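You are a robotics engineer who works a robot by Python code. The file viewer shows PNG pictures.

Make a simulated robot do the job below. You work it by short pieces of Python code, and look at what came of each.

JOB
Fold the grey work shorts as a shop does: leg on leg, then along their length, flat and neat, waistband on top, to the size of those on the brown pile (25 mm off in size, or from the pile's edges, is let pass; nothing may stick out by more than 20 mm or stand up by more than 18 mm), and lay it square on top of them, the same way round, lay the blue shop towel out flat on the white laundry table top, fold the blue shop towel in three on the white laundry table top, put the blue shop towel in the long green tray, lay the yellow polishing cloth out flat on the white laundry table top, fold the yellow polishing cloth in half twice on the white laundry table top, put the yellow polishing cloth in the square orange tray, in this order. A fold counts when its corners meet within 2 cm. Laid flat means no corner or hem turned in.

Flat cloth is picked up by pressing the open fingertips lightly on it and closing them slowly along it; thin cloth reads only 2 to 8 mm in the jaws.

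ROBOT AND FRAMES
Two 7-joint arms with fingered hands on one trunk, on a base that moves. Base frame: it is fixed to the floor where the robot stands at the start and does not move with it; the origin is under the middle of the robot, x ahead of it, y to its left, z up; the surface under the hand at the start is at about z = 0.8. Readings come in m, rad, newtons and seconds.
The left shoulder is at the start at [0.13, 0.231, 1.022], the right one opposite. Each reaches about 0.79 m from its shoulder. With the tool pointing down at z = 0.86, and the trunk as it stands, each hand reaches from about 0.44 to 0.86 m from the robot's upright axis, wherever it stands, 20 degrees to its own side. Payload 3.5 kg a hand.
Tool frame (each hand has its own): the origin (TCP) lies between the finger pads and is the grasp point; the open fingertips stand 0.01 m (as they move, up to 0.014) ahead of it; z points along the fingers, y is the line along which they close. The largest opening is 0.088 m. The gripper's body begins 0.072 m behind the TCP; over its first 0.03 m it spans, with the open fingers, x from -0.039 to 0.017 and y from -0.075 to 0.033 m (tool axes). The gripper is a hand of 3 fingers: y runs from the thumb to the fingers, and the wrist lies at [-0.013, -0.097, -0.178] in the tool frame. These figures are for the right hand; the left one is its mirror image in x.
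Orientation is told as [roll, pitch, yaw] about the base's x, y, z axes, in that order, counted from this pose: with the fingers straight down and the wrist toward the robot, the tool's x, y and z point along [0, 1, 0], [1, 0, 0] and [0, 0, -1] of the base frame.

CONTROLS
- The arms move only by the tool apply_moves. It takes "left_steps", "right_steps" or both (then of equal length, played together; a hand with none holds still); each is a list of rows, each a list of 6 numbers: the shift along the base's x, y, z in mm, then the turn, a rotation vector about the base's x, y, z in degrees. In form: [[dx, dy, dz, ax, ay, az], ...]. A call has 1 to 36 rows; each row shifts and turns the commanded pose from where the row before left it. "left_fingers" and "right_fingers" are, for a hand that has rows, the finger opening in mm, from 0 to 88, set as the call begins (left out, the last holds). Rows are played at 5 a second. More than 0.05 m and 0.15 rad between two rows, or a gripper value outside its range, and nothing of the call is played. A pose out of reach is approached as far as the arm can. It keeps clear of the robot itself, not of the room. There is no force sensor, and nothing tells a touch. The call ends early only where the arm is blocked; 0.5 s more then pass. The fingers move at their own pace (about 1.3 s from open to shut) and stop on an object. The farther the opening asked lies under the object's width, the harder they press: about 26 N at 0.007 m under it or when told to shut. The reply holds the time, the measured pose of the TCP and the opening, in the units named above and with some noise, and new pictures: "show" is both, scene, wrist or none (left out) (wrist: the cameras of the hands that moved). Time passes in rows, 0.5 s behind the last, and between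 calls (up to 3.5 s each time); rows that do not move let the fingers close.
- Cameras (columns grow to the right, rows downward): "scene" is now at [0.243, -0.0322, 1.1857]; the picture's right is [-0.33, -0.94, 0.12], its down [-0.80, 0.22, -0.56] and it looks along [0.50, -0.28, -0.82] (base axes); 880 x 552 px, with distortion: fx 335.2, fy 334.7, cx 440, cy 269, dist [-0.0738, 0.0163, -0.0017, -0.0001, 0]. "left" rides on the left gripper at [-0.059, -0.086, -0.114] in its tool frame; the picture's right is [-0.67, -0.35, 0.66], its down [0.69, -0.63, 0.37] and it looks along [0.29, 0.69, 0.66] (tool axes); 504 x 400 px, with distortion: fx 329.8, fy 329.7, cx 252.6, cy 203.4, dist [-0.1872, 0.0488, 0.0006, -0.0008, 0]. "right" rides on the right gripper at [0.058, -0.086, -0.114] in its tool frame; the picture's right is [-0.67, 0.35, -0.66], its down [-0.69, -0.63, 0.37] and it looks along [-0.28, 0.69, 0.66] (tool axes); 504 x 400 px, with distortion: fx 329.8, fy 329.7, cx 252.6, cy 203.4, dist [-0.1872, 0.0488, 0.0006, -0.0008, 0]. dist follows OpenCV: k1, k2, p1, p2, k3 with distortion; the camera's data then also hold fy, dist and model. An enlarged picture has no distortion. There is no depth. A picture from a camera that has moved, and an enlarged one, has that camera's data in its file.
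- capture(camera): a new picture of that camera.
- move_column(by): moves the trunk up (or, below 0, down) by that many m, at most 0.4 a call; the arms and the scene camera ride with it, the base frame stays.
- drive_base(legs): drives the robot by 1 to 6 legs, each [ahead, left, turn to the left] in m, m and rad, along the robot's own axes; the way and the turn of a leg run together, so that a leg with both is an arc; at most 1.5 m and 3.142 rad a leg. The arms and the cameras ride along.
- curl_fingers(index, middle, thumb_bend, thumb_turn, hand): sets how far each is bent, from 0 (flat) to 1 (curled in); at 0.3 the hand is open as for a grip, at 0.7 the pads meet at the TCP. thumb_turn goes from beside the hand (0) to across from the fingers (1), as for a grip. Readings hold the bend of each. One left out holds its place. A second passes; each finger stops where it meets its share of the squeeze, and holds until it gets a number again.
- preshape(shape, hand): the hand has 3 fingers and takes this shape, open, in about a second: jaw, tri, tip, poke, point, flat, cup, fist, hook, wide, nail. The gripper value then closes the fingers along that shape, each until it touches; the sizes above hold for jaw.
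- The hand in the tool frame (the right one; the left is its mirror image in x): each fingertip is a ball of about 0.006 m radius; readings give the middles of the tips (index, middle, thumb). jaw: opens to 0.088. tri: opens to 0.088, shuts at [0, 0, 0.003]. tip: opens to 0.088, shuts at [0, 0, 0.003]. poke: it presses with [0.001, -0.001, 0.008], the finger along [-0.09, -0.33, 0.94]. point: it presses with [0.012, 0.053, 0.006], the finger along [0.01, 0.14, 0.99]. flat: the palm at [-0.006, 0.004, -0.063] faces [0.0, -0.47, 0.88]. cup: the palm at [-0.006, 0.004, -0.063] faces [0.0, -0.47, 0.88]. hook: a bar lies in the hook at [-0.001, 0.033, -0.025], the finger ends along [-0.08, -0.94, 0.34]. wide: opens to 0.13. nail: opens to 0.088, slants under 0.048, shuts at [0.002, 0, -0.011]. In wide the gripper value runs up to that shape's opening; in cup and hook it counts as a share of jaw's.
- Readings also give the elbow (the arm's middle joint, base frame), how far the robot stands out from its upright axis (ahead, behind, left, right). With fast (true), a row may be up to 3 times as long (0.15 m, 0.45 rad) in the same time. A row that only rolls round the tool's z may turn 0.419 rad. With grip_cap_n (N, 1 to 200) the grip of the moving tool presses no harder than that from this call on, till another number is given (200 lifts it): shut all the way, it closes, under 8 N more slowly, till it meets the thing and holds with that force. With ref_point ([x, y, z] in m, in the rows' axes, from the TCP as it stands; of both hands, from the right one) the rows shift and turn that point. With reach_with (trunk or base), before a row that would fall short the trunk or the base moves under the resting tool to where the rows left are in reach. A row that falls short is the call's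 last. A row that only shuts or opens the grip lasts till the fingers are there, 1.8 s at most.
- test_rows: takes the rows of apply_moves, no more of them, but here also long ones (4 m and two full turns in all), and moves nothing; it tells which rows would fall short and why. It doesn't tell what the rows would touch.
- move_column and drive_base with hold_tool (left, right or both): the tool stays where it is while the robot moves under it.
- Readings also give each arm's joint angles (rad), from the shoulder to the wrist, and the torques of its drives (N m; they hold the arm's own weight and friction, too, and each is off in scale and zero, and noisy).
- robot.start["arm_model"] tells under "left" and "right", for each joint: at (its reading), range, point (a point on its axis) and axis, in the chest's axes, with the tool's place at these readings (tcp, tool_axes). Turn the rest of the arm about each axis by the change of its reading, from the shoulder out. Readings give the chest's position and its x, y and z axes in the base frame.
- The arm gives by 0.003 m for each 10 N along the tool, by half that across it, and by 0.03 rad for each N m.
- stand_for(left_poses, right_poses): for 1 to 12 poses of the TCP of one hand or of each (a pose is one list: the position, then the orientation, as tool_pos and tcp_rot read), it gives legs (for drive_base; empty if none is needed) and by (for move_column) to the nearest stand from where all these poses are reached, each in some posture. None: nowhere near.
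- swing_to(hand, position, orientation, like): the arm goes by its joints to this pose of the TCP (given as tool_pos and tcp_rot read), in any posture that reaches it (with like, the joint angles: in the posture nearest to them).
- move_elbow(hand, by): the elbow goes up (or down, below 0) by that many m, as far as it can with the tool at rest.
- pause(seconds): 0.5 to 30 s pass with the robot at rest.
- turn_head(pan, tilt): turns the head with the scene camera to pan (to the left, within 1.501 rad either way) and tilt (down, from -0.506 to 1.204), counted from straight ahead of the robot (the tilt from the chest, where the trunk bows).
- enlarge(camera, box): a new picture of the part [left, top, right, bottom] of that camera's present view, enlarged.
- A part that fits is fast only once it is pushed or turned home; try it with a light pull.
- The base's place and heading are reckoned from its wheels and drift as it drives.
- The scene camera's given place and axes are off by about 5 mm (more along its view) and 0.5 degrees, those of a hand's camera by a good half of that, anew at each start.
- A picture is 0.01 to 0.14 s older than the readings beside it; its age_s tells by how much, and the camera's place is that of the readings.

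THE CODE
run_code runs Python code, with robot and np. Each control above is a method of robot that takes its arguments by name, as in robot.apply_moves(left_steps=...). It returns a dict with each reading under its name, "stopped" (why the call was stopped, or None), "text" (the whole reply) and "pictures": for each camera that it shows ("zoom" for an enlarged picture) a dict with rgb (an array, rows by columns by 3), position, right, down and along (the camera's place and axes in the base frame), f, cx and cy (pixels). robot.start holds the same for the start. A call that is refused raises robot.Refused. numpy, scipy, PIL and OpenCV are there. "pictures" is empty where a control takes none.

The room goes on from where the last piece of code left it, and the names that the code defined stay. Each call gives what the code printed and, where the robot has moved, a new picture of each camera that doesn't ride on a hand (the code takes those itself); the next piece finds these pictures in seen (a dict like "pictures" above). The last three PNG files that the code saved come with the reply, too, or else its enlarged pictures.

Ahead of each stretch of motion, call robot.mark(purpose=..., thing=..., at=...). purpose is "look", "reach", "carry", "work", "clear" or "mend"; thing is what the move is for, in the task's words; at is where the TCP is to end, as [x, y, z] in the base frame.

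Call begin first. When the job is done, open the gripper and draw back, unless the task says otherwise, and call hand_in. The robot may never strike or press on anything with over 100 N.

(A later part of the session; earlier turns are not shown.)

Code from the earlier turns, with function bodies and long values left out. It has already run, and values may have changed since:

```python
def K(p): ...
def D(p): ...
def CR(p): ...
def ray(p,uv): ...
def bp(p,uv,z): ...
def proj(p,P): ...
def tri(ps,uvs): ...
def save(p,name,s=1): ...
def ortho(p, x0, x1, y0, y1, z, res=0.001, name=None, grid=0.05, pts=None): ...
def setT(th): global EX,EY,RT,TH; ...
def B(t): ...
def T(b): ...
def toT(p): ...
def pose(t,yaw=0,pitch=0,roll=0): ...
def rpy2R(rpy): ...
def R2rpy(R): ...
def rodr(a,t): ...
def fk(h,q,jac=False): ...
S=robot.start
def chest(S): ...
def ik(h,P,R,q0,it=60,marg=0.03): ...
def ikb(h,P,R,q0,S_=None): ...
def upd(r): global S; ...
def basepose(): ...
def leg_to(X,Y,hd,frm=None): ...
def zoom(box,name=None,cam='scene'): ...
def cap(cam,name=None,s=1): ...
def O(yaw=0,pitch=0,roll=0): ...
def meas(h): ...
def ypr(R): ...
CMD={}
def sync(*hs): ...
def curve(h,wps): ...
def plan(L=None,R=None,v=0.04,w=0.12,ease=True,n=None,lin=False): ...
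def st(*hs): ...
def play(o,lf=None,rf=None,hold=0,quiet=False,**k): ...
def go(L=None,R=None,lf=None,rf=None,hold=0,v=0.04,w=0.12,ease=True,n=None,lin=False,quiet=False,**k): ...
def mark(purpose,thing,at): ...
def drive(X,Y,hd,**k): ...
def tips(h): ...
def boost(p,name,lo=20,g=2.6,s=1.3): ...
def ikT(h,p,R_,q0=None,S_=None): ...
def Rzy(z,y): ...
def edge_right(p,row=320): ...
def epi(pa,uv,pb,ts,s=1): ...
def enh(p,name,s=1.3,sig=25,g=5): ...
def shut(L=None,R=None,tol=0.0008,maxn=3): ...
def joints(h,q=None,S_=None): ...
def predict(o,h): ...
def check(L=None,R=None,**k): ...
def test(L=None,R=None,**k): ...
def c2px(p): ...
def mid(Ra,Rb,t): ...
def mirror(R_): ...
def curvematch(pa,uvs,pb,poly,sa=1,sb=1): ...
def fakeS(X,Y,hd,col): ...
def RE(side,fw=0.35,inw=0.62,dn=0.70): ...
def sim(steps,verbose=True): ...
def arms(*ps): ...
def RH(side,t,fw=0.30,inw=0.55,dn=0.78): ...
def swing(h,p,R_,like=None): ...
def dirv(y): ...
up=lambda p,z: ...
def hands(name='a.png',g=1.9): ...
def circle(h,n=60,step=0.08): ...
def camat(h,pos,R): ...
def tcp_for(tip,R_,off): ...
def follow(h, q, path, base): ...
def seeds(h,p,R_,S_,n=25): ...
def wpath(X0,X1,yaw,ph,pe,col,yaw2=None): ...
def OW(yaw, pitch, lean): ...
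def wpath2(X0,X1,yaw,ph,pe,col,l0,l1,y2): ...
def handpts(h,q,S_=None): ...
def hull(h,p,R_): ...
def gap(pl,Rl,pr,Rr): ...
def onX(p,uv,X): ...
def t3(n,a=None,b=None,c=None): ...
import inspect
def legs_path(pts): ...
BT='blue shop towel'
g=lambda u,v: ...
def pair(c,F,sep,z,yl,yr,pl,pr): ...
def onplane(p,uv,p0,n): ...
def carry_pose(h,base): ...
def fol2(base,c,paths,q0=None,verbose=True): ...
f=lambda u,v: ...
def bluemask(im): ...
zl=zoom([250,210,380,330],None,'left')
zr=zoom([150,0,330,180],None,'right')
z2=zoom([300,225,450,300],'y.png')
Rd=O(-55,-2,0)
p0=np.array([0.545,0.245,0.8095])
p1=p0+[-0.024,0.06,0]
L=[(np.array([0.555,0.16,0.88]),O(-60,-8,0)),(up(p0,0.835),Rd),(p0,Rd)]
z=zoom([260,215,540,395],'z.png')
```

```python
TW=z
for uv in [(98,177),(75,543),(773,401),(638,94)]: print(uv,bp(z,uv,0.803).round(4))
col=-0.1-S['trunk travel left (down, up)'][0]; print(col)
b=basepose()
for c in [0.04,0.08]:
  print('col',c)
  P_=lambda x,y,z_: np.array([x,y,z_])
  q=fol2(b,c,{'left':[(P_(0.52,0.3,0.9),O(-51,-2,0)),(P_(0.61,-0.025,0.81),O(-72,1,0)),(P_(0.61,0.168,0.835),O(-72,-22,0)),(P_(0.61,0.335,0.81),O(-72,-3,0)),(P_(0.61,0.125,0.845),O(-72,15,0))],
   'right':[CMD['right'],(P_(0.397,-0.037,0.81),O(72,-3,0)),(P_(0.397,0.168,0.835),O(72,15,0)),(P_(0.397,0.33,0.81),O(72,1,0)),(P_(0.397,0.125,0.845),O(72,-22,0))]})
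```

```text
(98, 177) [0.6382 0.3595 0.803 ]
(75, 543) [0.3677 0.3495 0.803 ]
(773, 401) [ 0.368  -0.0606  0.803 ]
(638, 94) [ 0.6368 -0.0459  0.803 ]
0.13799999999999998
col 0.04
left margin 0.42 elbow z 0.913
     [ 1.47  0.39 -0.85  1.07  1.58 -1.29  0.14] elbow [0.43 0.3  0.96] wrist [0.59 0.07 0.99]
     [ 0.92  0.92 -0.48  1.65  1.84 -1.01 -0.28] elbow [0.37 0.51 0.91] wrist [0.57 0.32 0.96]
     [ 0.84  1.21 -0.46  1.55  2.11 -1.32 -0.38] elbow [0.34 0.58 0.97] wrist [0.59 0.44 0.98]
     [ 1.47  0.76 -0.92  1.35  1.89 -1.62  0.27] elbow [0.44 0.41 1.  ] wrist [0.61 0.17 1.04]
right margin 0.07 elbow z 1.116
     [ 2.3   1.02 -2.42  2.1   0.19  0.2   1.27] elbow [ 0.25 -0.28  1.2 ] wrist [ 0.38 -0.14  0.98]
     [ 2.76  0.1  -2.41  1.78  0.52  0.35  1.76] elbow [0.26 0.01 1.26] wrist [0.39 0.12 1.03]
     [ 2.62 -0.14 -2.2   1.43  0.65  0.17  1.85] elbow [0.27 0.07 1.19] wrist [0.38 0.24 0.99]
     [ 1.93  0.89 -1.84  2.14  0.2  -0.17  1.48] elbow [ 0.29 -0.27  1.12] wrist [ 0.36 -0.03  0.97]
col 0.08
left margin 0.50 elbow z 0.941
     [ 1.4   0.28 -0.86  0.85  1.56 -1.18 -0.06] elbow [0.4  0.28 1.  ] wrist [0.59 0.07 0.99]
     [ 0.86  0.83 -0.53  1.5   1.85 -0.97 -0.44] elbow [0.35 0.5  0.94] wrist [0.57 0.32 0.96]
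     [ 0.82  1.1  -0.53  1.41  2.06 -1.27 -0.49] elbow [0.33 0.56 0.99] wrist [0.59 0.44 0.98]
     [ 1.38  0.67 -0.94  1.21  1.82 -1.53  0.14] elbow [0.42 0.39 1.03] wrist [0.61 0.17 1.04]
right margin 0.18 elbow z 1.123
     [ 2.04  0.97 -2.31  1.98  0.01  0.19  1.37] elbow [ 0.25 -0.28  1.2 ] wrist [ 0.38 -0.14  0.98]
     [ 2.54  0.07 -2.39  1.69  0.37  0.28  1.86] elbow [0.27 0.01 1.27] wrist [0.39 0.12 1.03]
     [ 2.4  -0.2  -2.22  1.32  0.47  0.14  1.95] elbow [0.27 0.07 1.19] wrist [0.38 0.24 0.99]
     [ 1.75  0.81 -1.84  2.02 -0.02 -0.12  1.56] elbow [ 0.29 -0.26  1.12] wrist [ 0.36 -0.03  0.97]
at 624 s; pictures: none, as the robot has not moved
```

```python
L=[(np.array([0.521,0.303,0.85]),O(-52,-2,0)),(np.array([0.57,0.14,0.92]),O(-62,-3,0)),(np.array([0.61,-0.022,0.935]),O(-72,0,0))]
R=[(np.array([0.39,-0.075,0.895]),O(30,-5,0)),(np.array([0.394,-0.06,0.92]),O(52,-5,0)),(np.array([0.398,-0.04,0.935]),O(72,-3,0))]
mark('reach',BT,[0.61,-0.025,0.81])
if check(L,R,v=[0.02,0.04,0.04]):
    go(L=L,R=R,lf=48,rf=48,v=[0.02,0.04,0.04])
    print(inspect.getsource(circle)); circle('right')
z=zoom([260,215,540,395],'z.png'); boost(z,'z.png',0,1.3,1.0)
```

```text
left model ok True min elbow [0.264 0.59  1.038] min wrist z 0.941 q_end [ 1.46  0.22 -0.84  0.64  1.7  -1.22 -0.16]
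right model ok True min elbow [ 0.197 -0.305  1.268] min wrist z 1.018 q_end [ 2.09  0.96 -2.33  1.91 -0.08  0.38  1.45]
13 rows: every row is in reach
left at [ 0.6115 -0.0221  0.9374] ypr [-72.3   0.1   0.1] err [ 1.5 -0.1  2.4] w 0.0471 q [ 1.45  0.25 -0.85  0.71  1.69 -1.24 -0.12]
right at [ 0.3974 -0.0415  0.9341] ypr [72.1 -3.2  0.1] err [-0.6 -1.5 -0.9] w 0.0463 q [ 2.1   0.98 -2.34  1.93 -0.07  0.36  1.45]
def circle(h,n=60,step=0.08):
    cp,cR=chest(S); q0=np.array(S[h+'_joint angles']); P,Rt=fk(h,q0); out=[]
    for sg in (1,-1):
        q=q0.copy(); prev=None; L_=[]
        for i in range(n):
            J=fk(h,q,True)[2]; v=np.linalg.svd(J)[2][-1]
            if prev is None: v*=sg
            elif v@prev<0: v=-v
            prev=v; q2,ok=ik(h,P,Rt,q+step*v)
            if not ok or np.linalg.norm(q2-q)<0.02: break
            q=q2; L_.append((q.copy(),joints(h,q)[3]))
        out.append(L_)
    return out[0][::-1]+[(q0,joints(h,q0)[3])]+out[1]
at 628 s; pictures: scene, z.png
```

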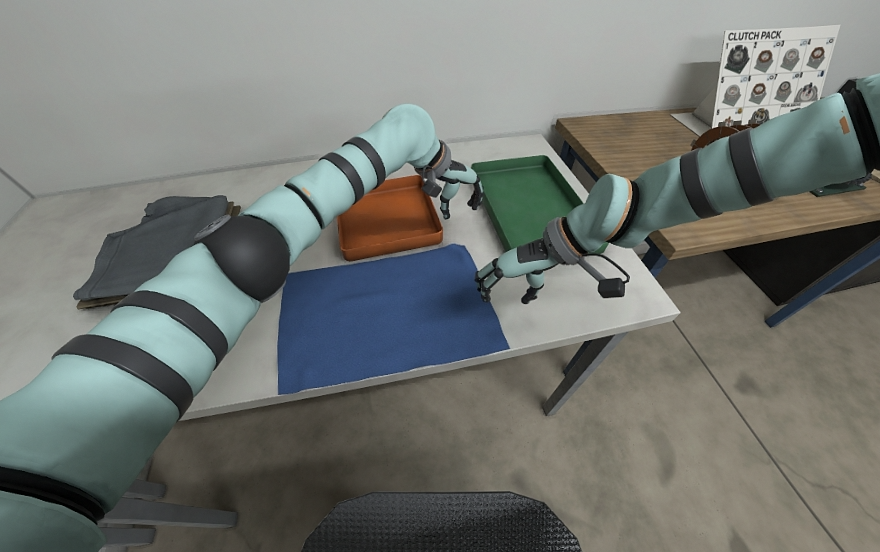

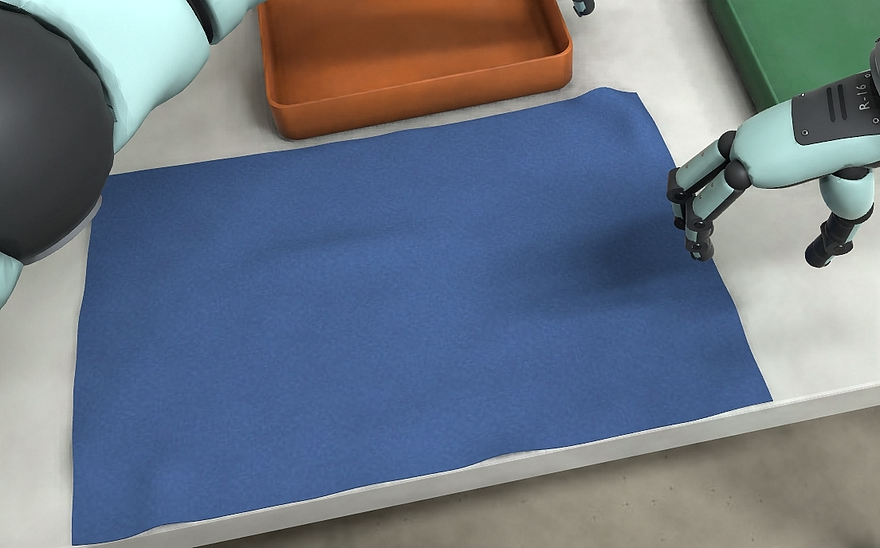

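```python
r=upd(robot.move_column(by=-0.07)); sync(); st(); print(r.get('stopped'),T(S['left_elbow']),T(S['right_elbow']))
hl=cap('left'); hr=cap('right'); boost({'rgb':np.hstack([hl['rgb'],hr['rgb']])},'a.png',0,1.4,1.5)
a=ortho(hl,0.54,0.68,-0.1,0.04,0.803,0.0003,'o.png',grid=0.02); b=ortho(hr,0.33,0.47,-0.1,0.04,0.803,0.0003,'o2.png',grid=0.02)
print(tips('left'),tips('right'))
```

```text
left at [ 0.6076 -0.0207  0.8663] ypr [-72.3   0.2   0.3] err [0. 0. 0.] w 0.0471 q [ 1.38  0.28 -0.61  1.02  1.47 -1.46  0.1 ]
right at [ 0.3976 -0.0401  0.8662] ypr [71.9 -3.3 -0.1] err [0. 0. 0.] w 0.0463 q [ 2.3   1.03 -2.43  2.06  0.08  0.29  1.36]
None [0.4071 0.2919 0.9906] [ 0.2261 -0.2742  1.2514]
[[ 0.6113 -0.0508  0.8634]
 [ 0.6258 -0.0455  0.863 ]
 [ 0.599   0.008   0.8632]] [[ 0.4018 -0.0104  0.8647]
 [ 0.4167 -0.0141  0.865 ]
 [ 0.3884 -0.0676  0.8613]]
at 629 s; pictures: scene, a.png, o.png, o2.png
```

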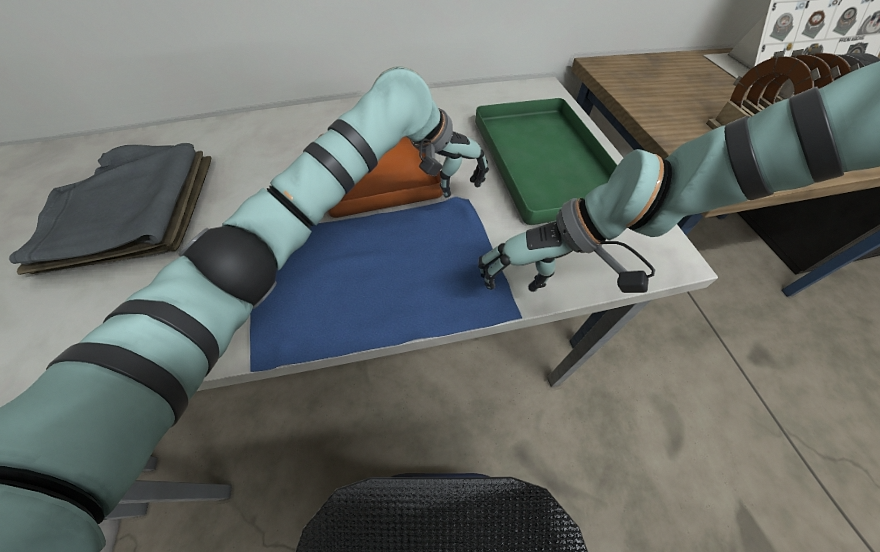

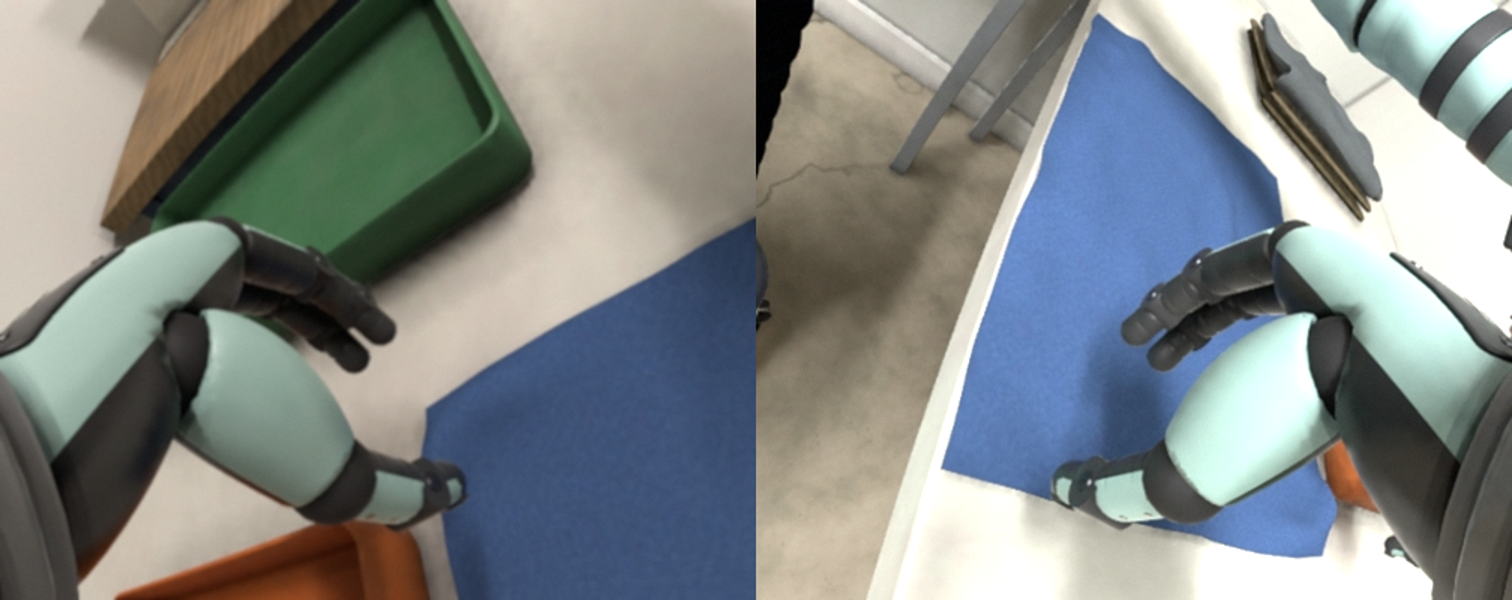

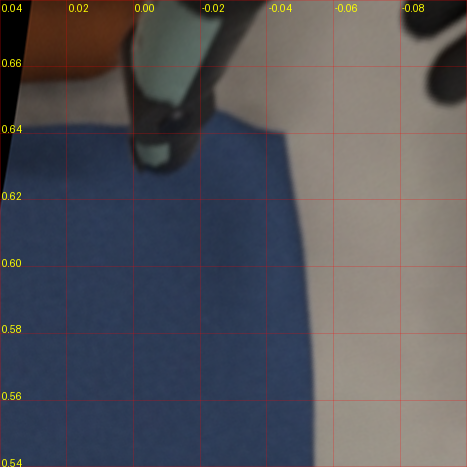

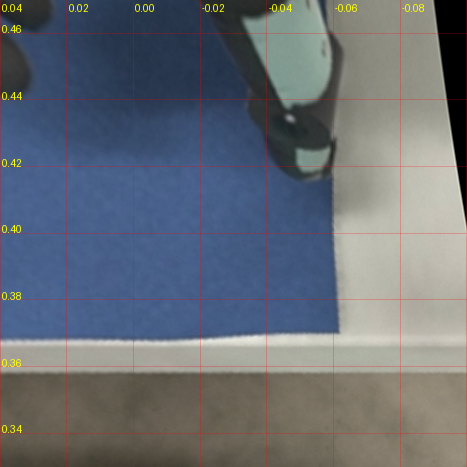

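```python
pl=np.array([0.610,-0.029,0.8075]); Rl=O(-78,1,0); pr=np.array([0.396,-0.039,0.8075]); Rr=O(78,-3,0)
L=[(up(pl,0.824),Rl),(pl,Rl)]; R=[(up(pr,0.824),Rr),(pr,Rr)]
if check(L,R,v=[0.02,0.008]):
    go(L=L,R=R,v=[0.02,0.008]); print(tips('left'),tips('right'))
    hands('a.png',1.5)
```

```text
left model ok True min elbow [0.393 0.261 0.982] min wrist z 0.943 q_end [ 1.39  0.17 -0.6   0.73  1.48 -1.33 -0.23]
right model ok True min elbow [ 0.254 -0.275  1.2  ] min wrist z 0.938 q_end [ 2.08  0.96 -2.34  1.94  0.02  0.31  1.24]
6 rows: every row is in reach
left at [ 0.6108 -0.0296  0.8095] ypr [-77.7   0.6  -0.1] err [ 0.8 -0.6  2. ] w 0.0473 q [ 1.38  0.18 -0.6   0.77  1.48 -1.34 -0.2 ]
right at [ 0.3966 -0.0401  0.8101] ypr [78.  -2.1 -0.1] err [ 0.6 -1.1  2.6] w 0.0472 q [ 2.11  0.96 -2.36  1.96  0.02  0.3   1.25]
[[ 0.6115 -0.0599  0.8064]
 [ 0.6264 -0.056   0.806 ]
 [ 0.6041  0.0006  0.8075]] [[ 0.3977 -0.0102  0.808 ]
 [ 0.4129 -0.0122  0.8083]
 [ 0.3904 -0.0696  0.8068]]
at 631 s; pictures: scene, a.png
```

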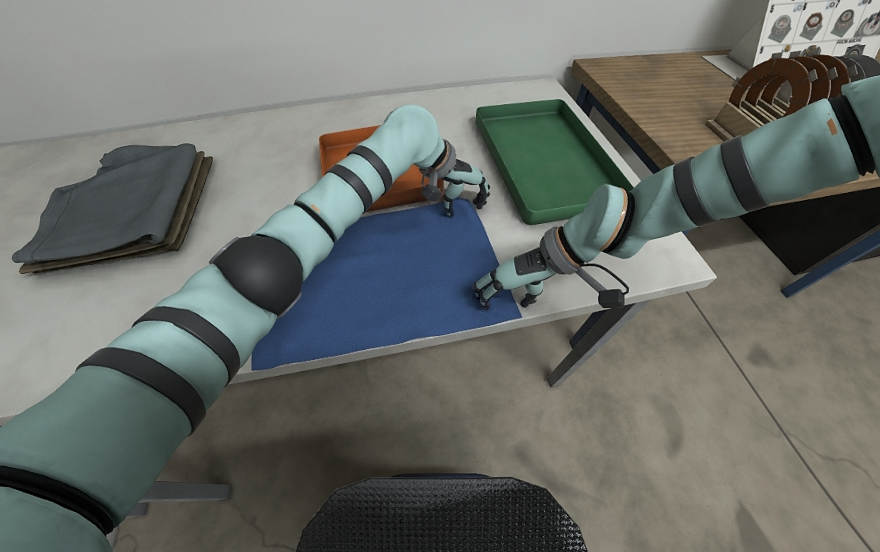

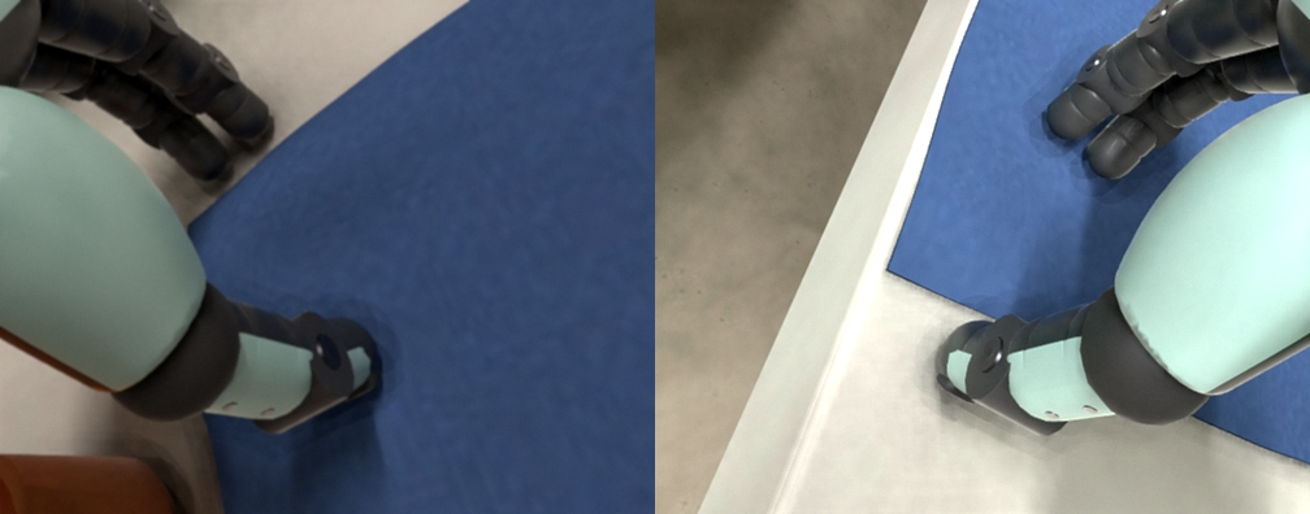

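```python
shut(L=1,R=1)
hands('a.png',1.5)
p=cap('scene'); z=zoom([230,170,560,390],'z.png'); boost(z,'z.png',0,1.3,1.0)
```

```text
left at [ 0.61   -0.031   0.8109] ypr [-77.7   1.1  -0.2] err [-0.  -2.   3.4] w 0.0003 q [ 1.38  0.18 -0.6   0.76  1.48 -1.34 -0.2 ]
right at [ 0.3966 -0.0407  0.8095] ypr [78.1 -2.5 -0.1] err [ 0.6 -1.7  2. ] w 0.0001 q [ 2.1   0.96 -2.36  1.96  0.02  0.3   1.25]
[[[-0.0044, 0.0004, 0.0023], [0.0102, -0.0022, 0.0029], [-0.0011, -0.0155, 0.0028]], [[0.0041, -0.0064, 0.0004], [-0.0088, -0.0041, 0.0015], [0.0002, -0.0174, 0.0026]]]
at 634 s; pictures: scene, a.png, z.png
```

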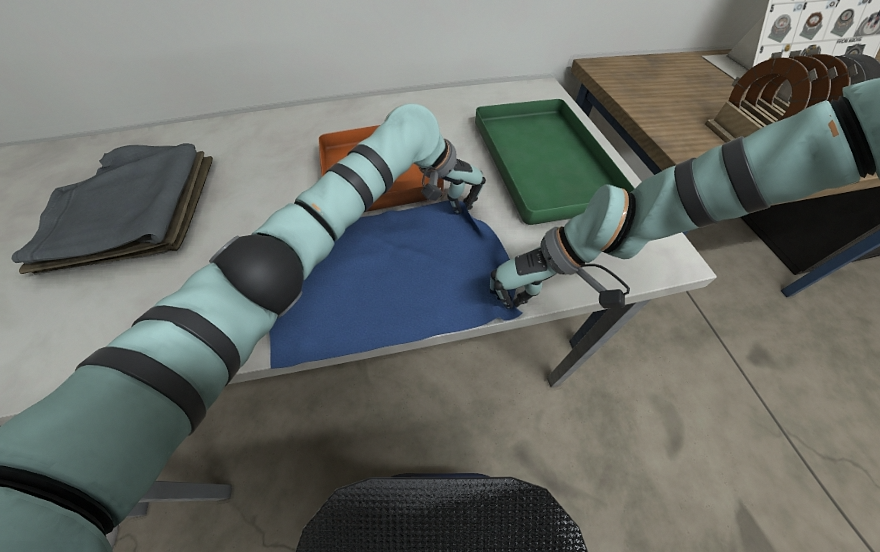

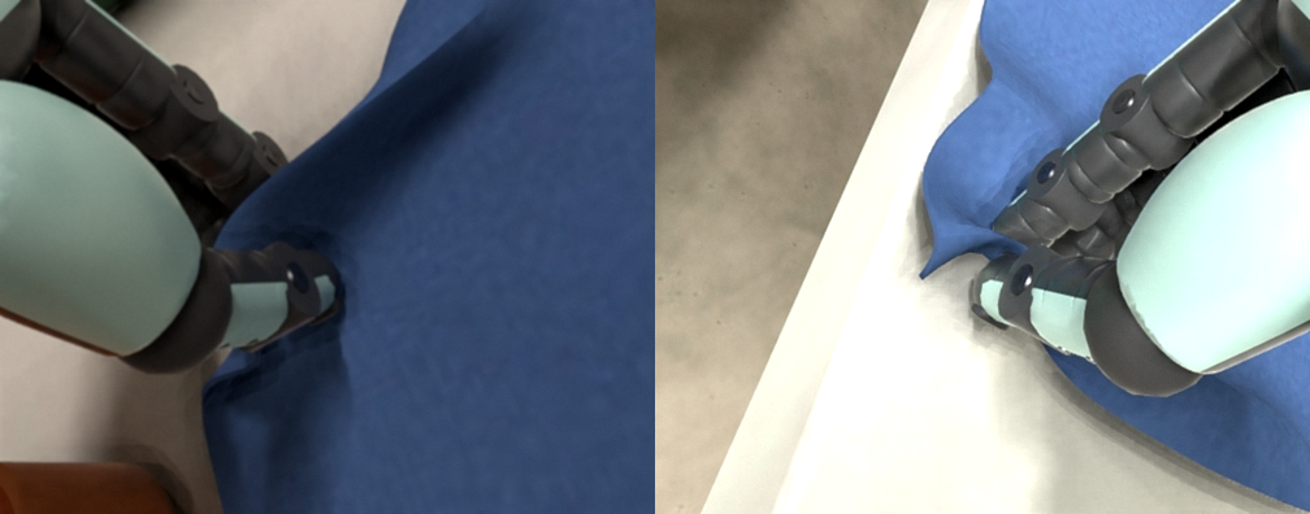

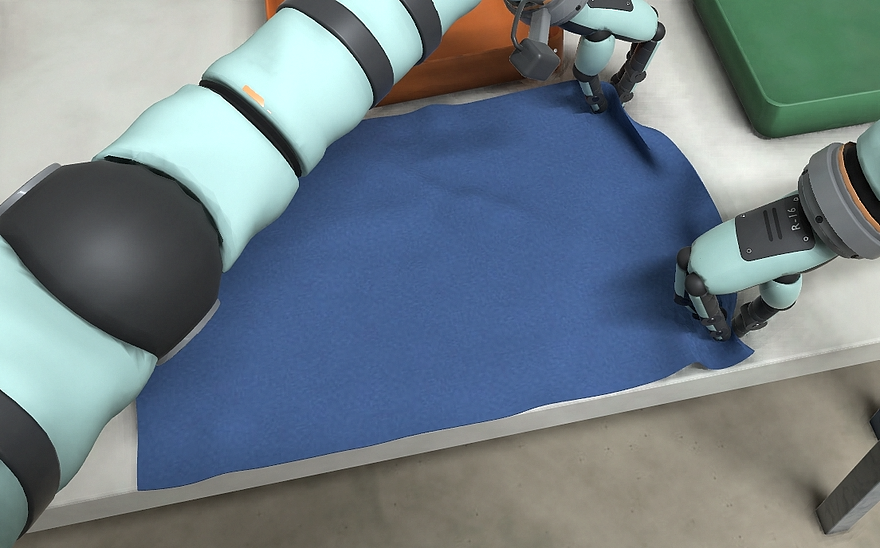

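```python
print(bp(z,(138,490),0.803),bp(z,(137,400),0.803)); print(tips('left').mean(0),tips('right').mean(0))
mark('work',BT,[0.61,0.14,0.83])
L=[(np.array([0.611,-0.02,0.85]),O(-78,-2,0)),(np.array([0.612,0.02,0.885]),O(-78,-6,0)),(np.array([0.612,0.065,0.893]),O(-78,-10,0))]
R=[(np.array([0.396,-0.028,0.85]),O(78,-1,0)),(np.array([0.396,0.014,0.885]),O(78,2,0)),(np.array([0.396,0.06,0.893]),O(78,5,0))]
if check(L,R,v=0.02):
    go(L=L,R=R,v=0.02)
hl,hr=hands('a.png',1.5)
p=cap('scene'); z=zoom([230,150,560,390],'z.png'); boost(z,'z.png',0,1.3,1.0)
```

```text
[0.3651 0.321  0.803 ] [0.4241 0.3261 0.803 ]
[ 0.6103 -0.025   0.8083] [ 0.3962 -0.0501  0.8076]
left model ok True min elbow [0.4   0.377 0.958] min wrist z 0.943 q_end [ 1.18  0.49 -0.44  1.3   1.67 -1.48 -0.08]
right model ok True min elbow [ 0.255 -0.275  1.2  ] min wrist z 0.938 q_end [ 2.49  0.63 -2.39  1.98  0.17  0.31  1.57]
9 rows: every row is in reach
left at [0.614  0.0637 0.8924] ypr [-77.8 -10.1  -0.2] err [ 2.  -1.3 -0.6] w 0.0003 q [ 1.18  0.5  -0.44  1.32  1.67 -1.48 -0.06]
right at [0.3967 0.059  0.8914] ypr [78.1  4.9  0.2] err [ 0.7 -1.  -1.6] w 0.0001 q [ 2.5   0.64 -2.39  2.    0.18  0.3   1.57]
at 638 s; pictures: scene, a.png, z.png
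```

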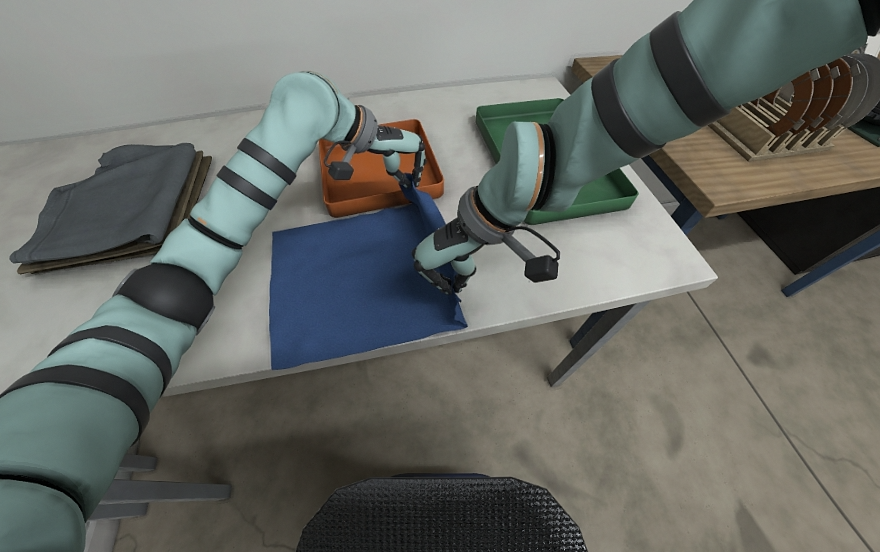

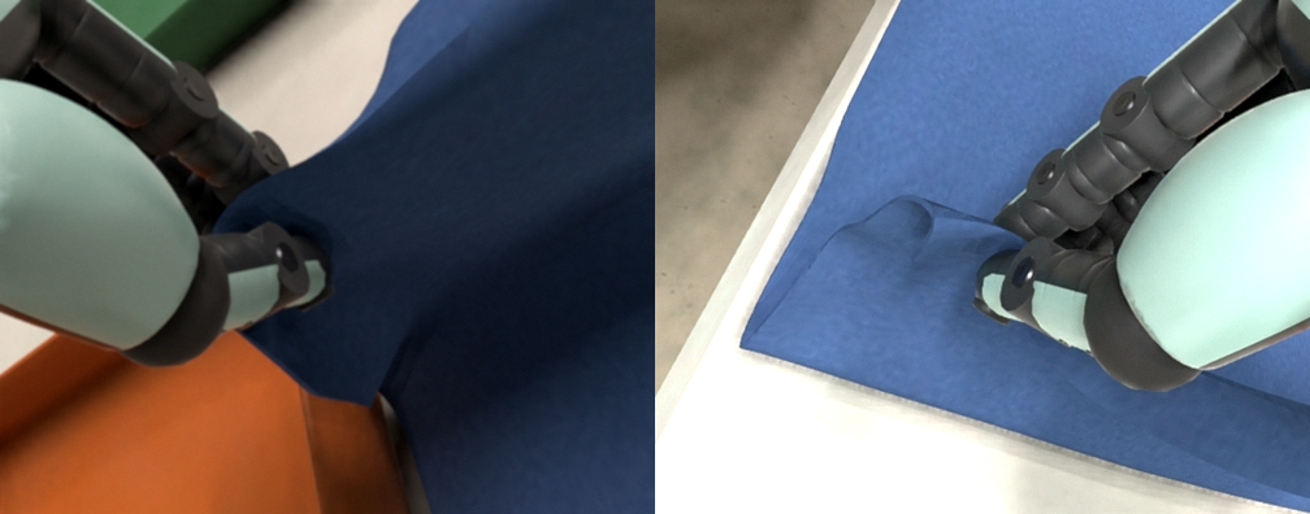

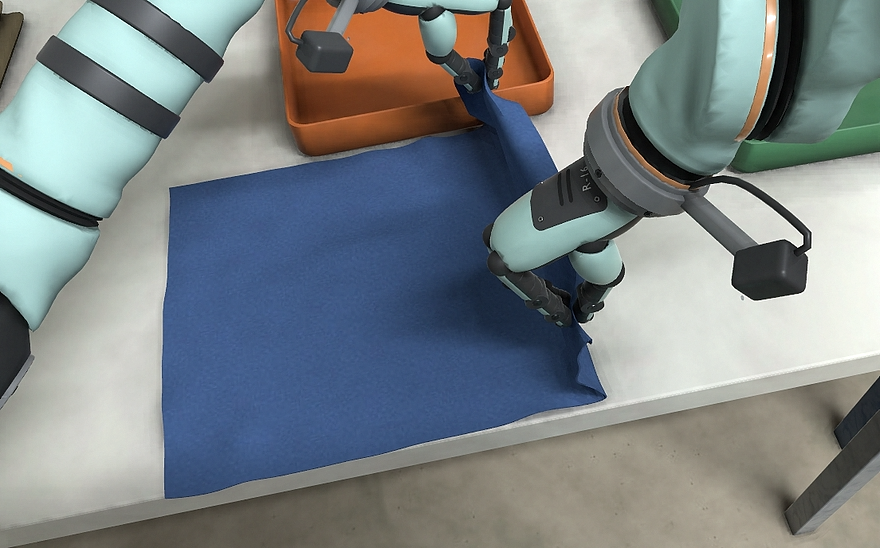

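```python
fl=bp(z,(171,188),0.803); nl=bp(z,(165,498),0.803); print(fl,nl,bp(z,(606,399),0.808))
yl=fl[1]-0.145-0.042-0.005; yr=nl[1]-0.145-0.042+0.010; print(yl,yr)
L=[(np.array([0.612,yl-0.035,0.868]),O(-78,-17,0)),(np.array([0.612,yl,0.835]),O(-78,-24,0))]
R=[(np.array([0.396,yr-0.04,0.868]),O(78,11,0)),(np.array([0.396,yr,0.835]),O(78,18,0))]
if check(L,R,v=0.018):
    go(L=L,R=R,v=0.018)
hl,hr=hands('a.png',1.5)
p=cap('scene'); z=zoom([230,150,560,390],'z.png'); boost(z,'z.png',0,1.3,1.0)
```

```text
[0.6325 0.3342 0.803 ] [0.3644 0.3195 0.803 ] [0.3698 0.0278 0.808 ]
0.1421649699851396 0.14254800023231418
left model ok True min elbow [0.347 0.437 0.89 ] min wrist z 0.931 q_end [ 0.85  0.55 -0.23  1.4   1.8  -1.33 -0.47]
right model ok True min elbow [ 0.271 -0.     1.268] min wrist z 0.982 q_end [ 2.56  0.11 -2.42  1.72  0.27  0.36  1.79]
7 rows: every row is in reach
at 642 s; pictures: scene, a.png, z.png
```

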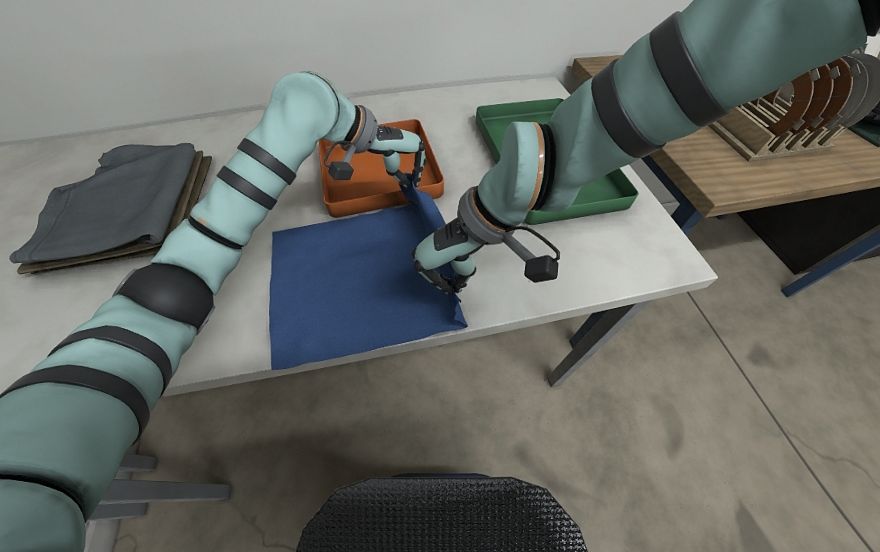

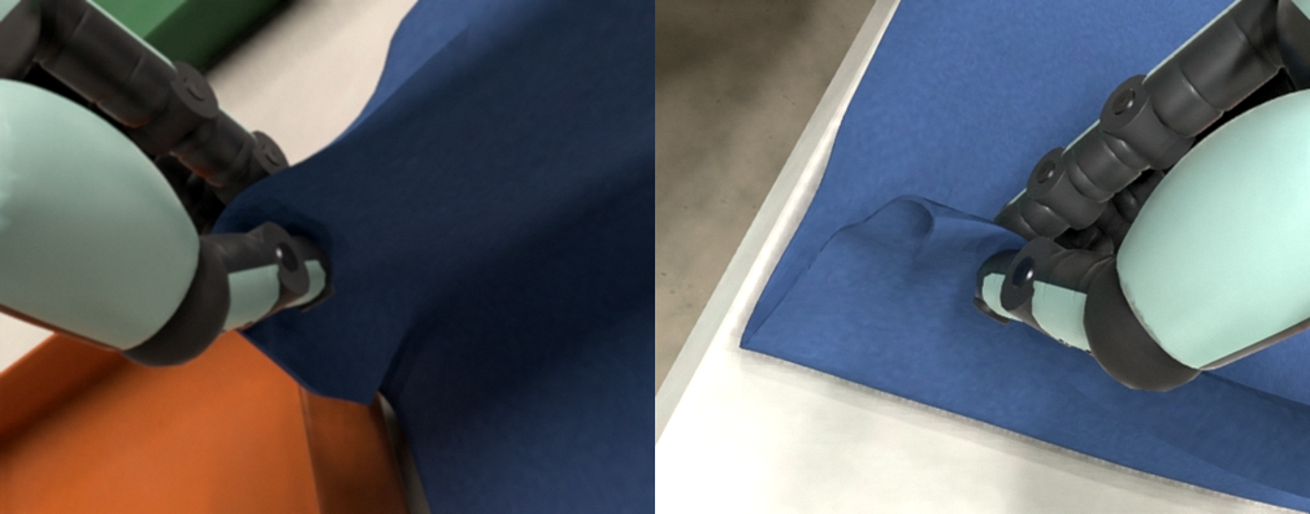

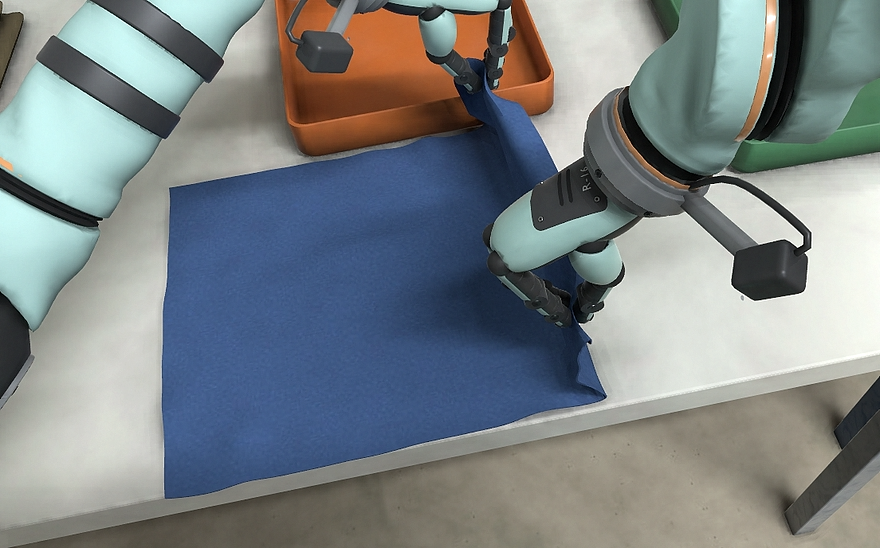

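```python
keep=dict(CMD)
r=upd(robot.move_elbow(hand='left',by=0.08)); print(r.get('stopped'),T(S['left_elbow'])); st('left')
L=[(np.array([0.612,yl-0.035,0.868]),O(-78,-15,0)),(np.array([0.612,yl,0.835]),O(-78,-20,0))]
if check(L,R,v=0.018):
    go(L=L,R=R,v=0.018)
hl,hr=hands('a.png',1.5)
p=cap('scene'); z=zoom([230,150,560,390],'z.png'); boost(z,'z.png',0,1.3,1.0)
```

```text
None [0.4254 0.4169 1.0396]
left at [0.6142 0.063  0.8908] ypr [-77.8 -10.1  -0.2] err [ 2.2 -2.  -2.2] w 0.0003 q [ 1.41  0.77 -1.    1.33  1.95 -1.02 -0.17]
left model ok True min elbow [0.381 0.488 0.978] min wrist z 0.939 q_end [ 1.08  0.89 -0.82  1.4   2.08 -0.89 -0.58]
right model ok True min elbow [ 0.271 -0.     1.268] min wrist z 0.982 q_end [ 2.56  0.11 -2.42  1.72  0.27  0.36  1.79]
7 rows: every row is in reach
left at [0.6134 0.1413 0.832 ] ypr [-77.7 -20.3  -0.3] err [ 1.4 -0.8 -3. ] w 0.0003 q [ 1.08  0.89 -0.83  1.42  2.08 -0.87 -0.57]
right at [0.3974 0.1406 0.8321] ypr [78.1 18.1  0.1] err [ 1.4 -1.9 -2.9] w 0.0001 q [ 2.43  0.25 -2.26  1.74 -0.52  0.36  2.46]
at 647 s; pictures: scene, a.png, z.png
```

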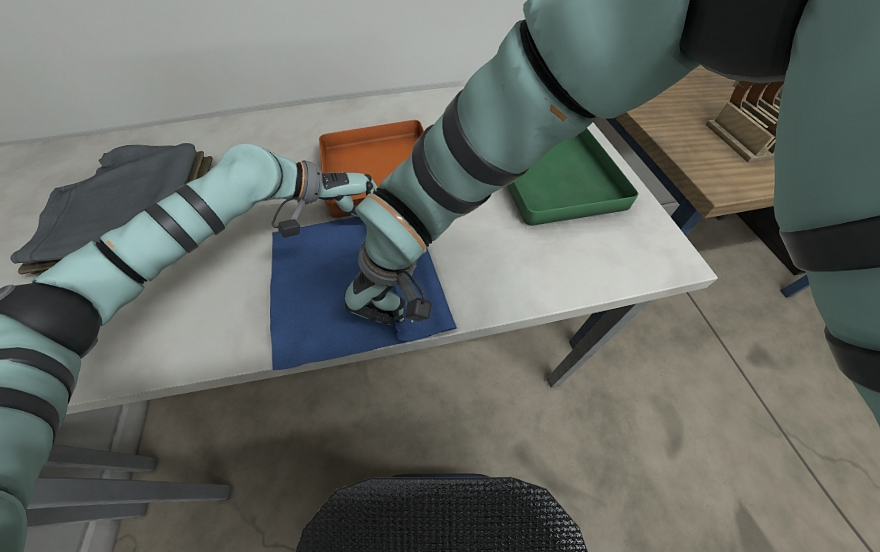

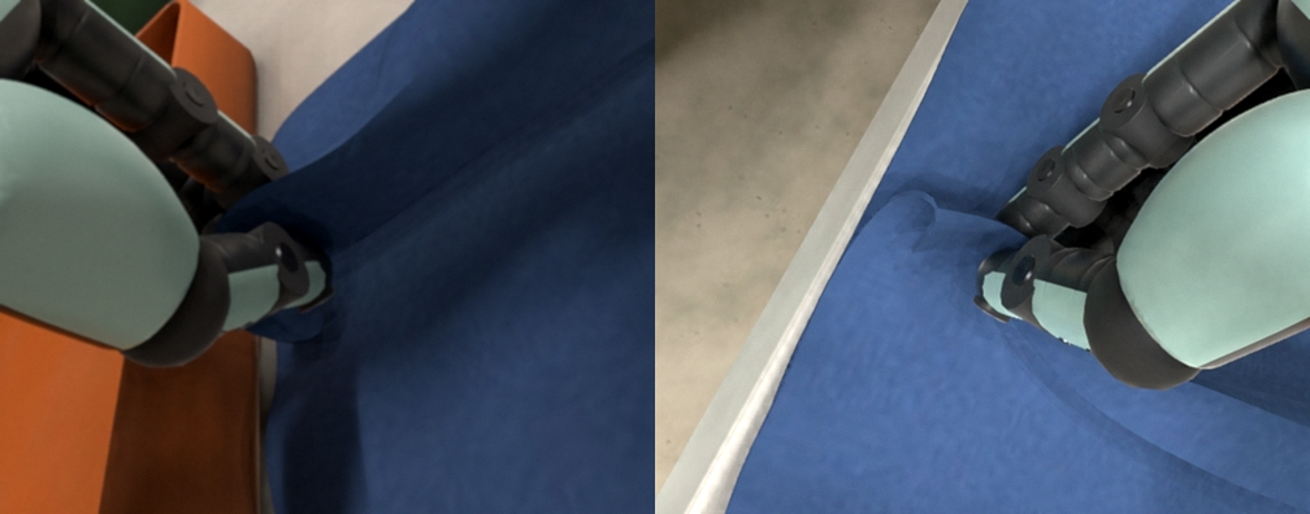

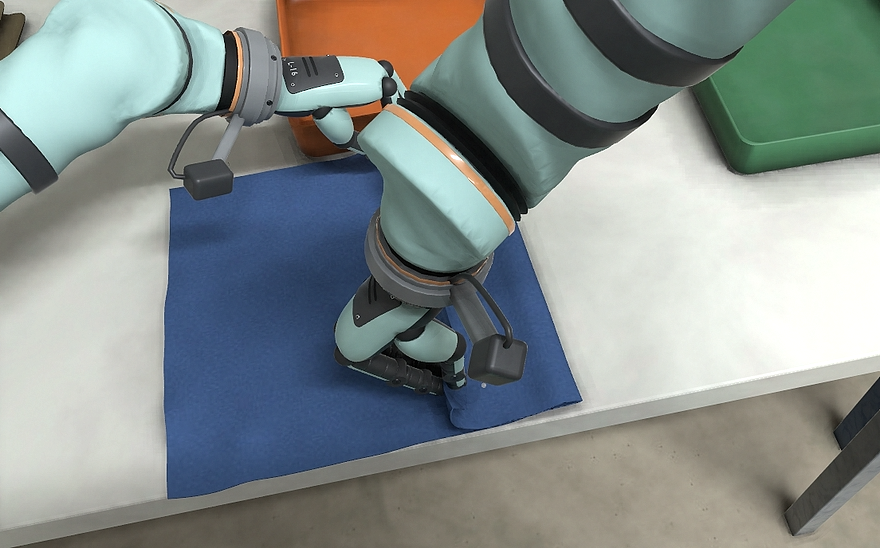

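```python
print(bp(z,(581,401),0.808),bp(z,(520,225),0.808))
mark('clear',BT,[0.61,0.22,0.88])
go(L=[(np.array([0.611,yl+0.012,0.836]),O(-78,-20,0))],R=[(np.array([0.396,yr+0.012,0.836]),O(78,18,0))],lf=48,rf=48,n=3,hold=1,ease=False)
hl,hr=hands('a.png',1.5)
```

```text
[0.3724 0.0455 0.808 ] [0.5305 0.0575 0.808 ]
left at [0.6122 0.153  0.8341] ypr [-77.5 -20.1  -0.5] err [ 1.2 -1.1 -1.9] w 0.0474 q [ 1.06  0.92 -0.81  1.44  2.1  -0.88 -0.58]
right at [0.3969 0.1515 0.8329] ypr [78.1 18.1 -0. ] err [ 0.9 -3.1 -3.1] w 0.0474 q [ 2.44  0.22 -2.25  1.72 -0.51  0.37  2.47]
at 648 s; pictures: scene, a.png
```

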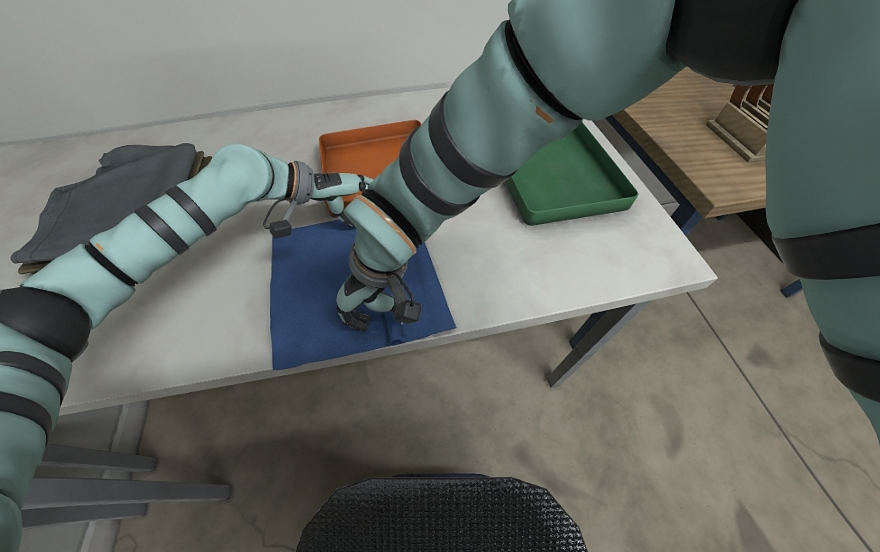

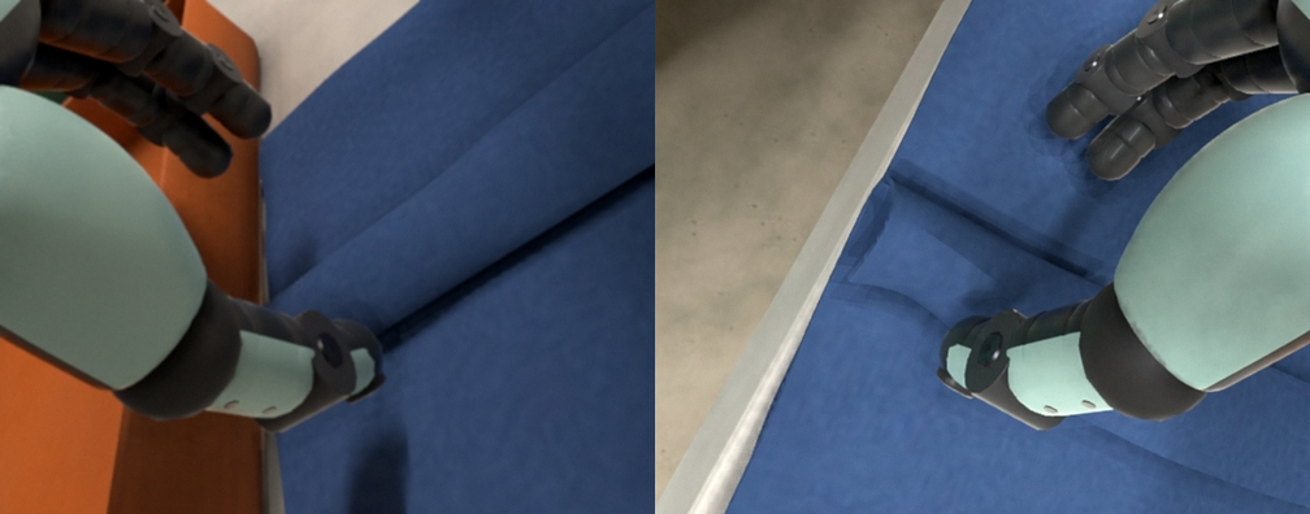

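```python
hl=cap('left'); hr=cap('right'); boost({'rgb':np.hstack([hl['rgb'],hr['rgb']])},'a.png',10,2.0,1.6)
z=zoom([360,290,470,360],'z.png'); boost(z,'z.png',10,1.8,1.0)
def ob(p,x0,x1,y0,y1,z_,res,name,grid=0.02,g=1.8,lo=10):
    q=dict(p); q['rgb']=np.clip((p['rgb'].astype(float)-lo)*g,0,255).astype(np.uint8); return ortho(q,x0,x1,y0,y1,z_,res,name,grid=grid)
ob(hr,0.34,0.52,0.06,0.24,0.81,0.0003,'o.png'); print(tips('left'),tips('right'))
```

```text
[[0.6138 0.1231 0.8409]
 [0.6272 0.1273 0.842 ]
 [0.6063 0.1803 0.8196]] [[0.3977 0.1797 0.8206]
 [0.412  0.1767 0.8214]
 [0.3913 0.1219 0.8407]]
at 648 s; pictures: a.png, z.png, o.png
```

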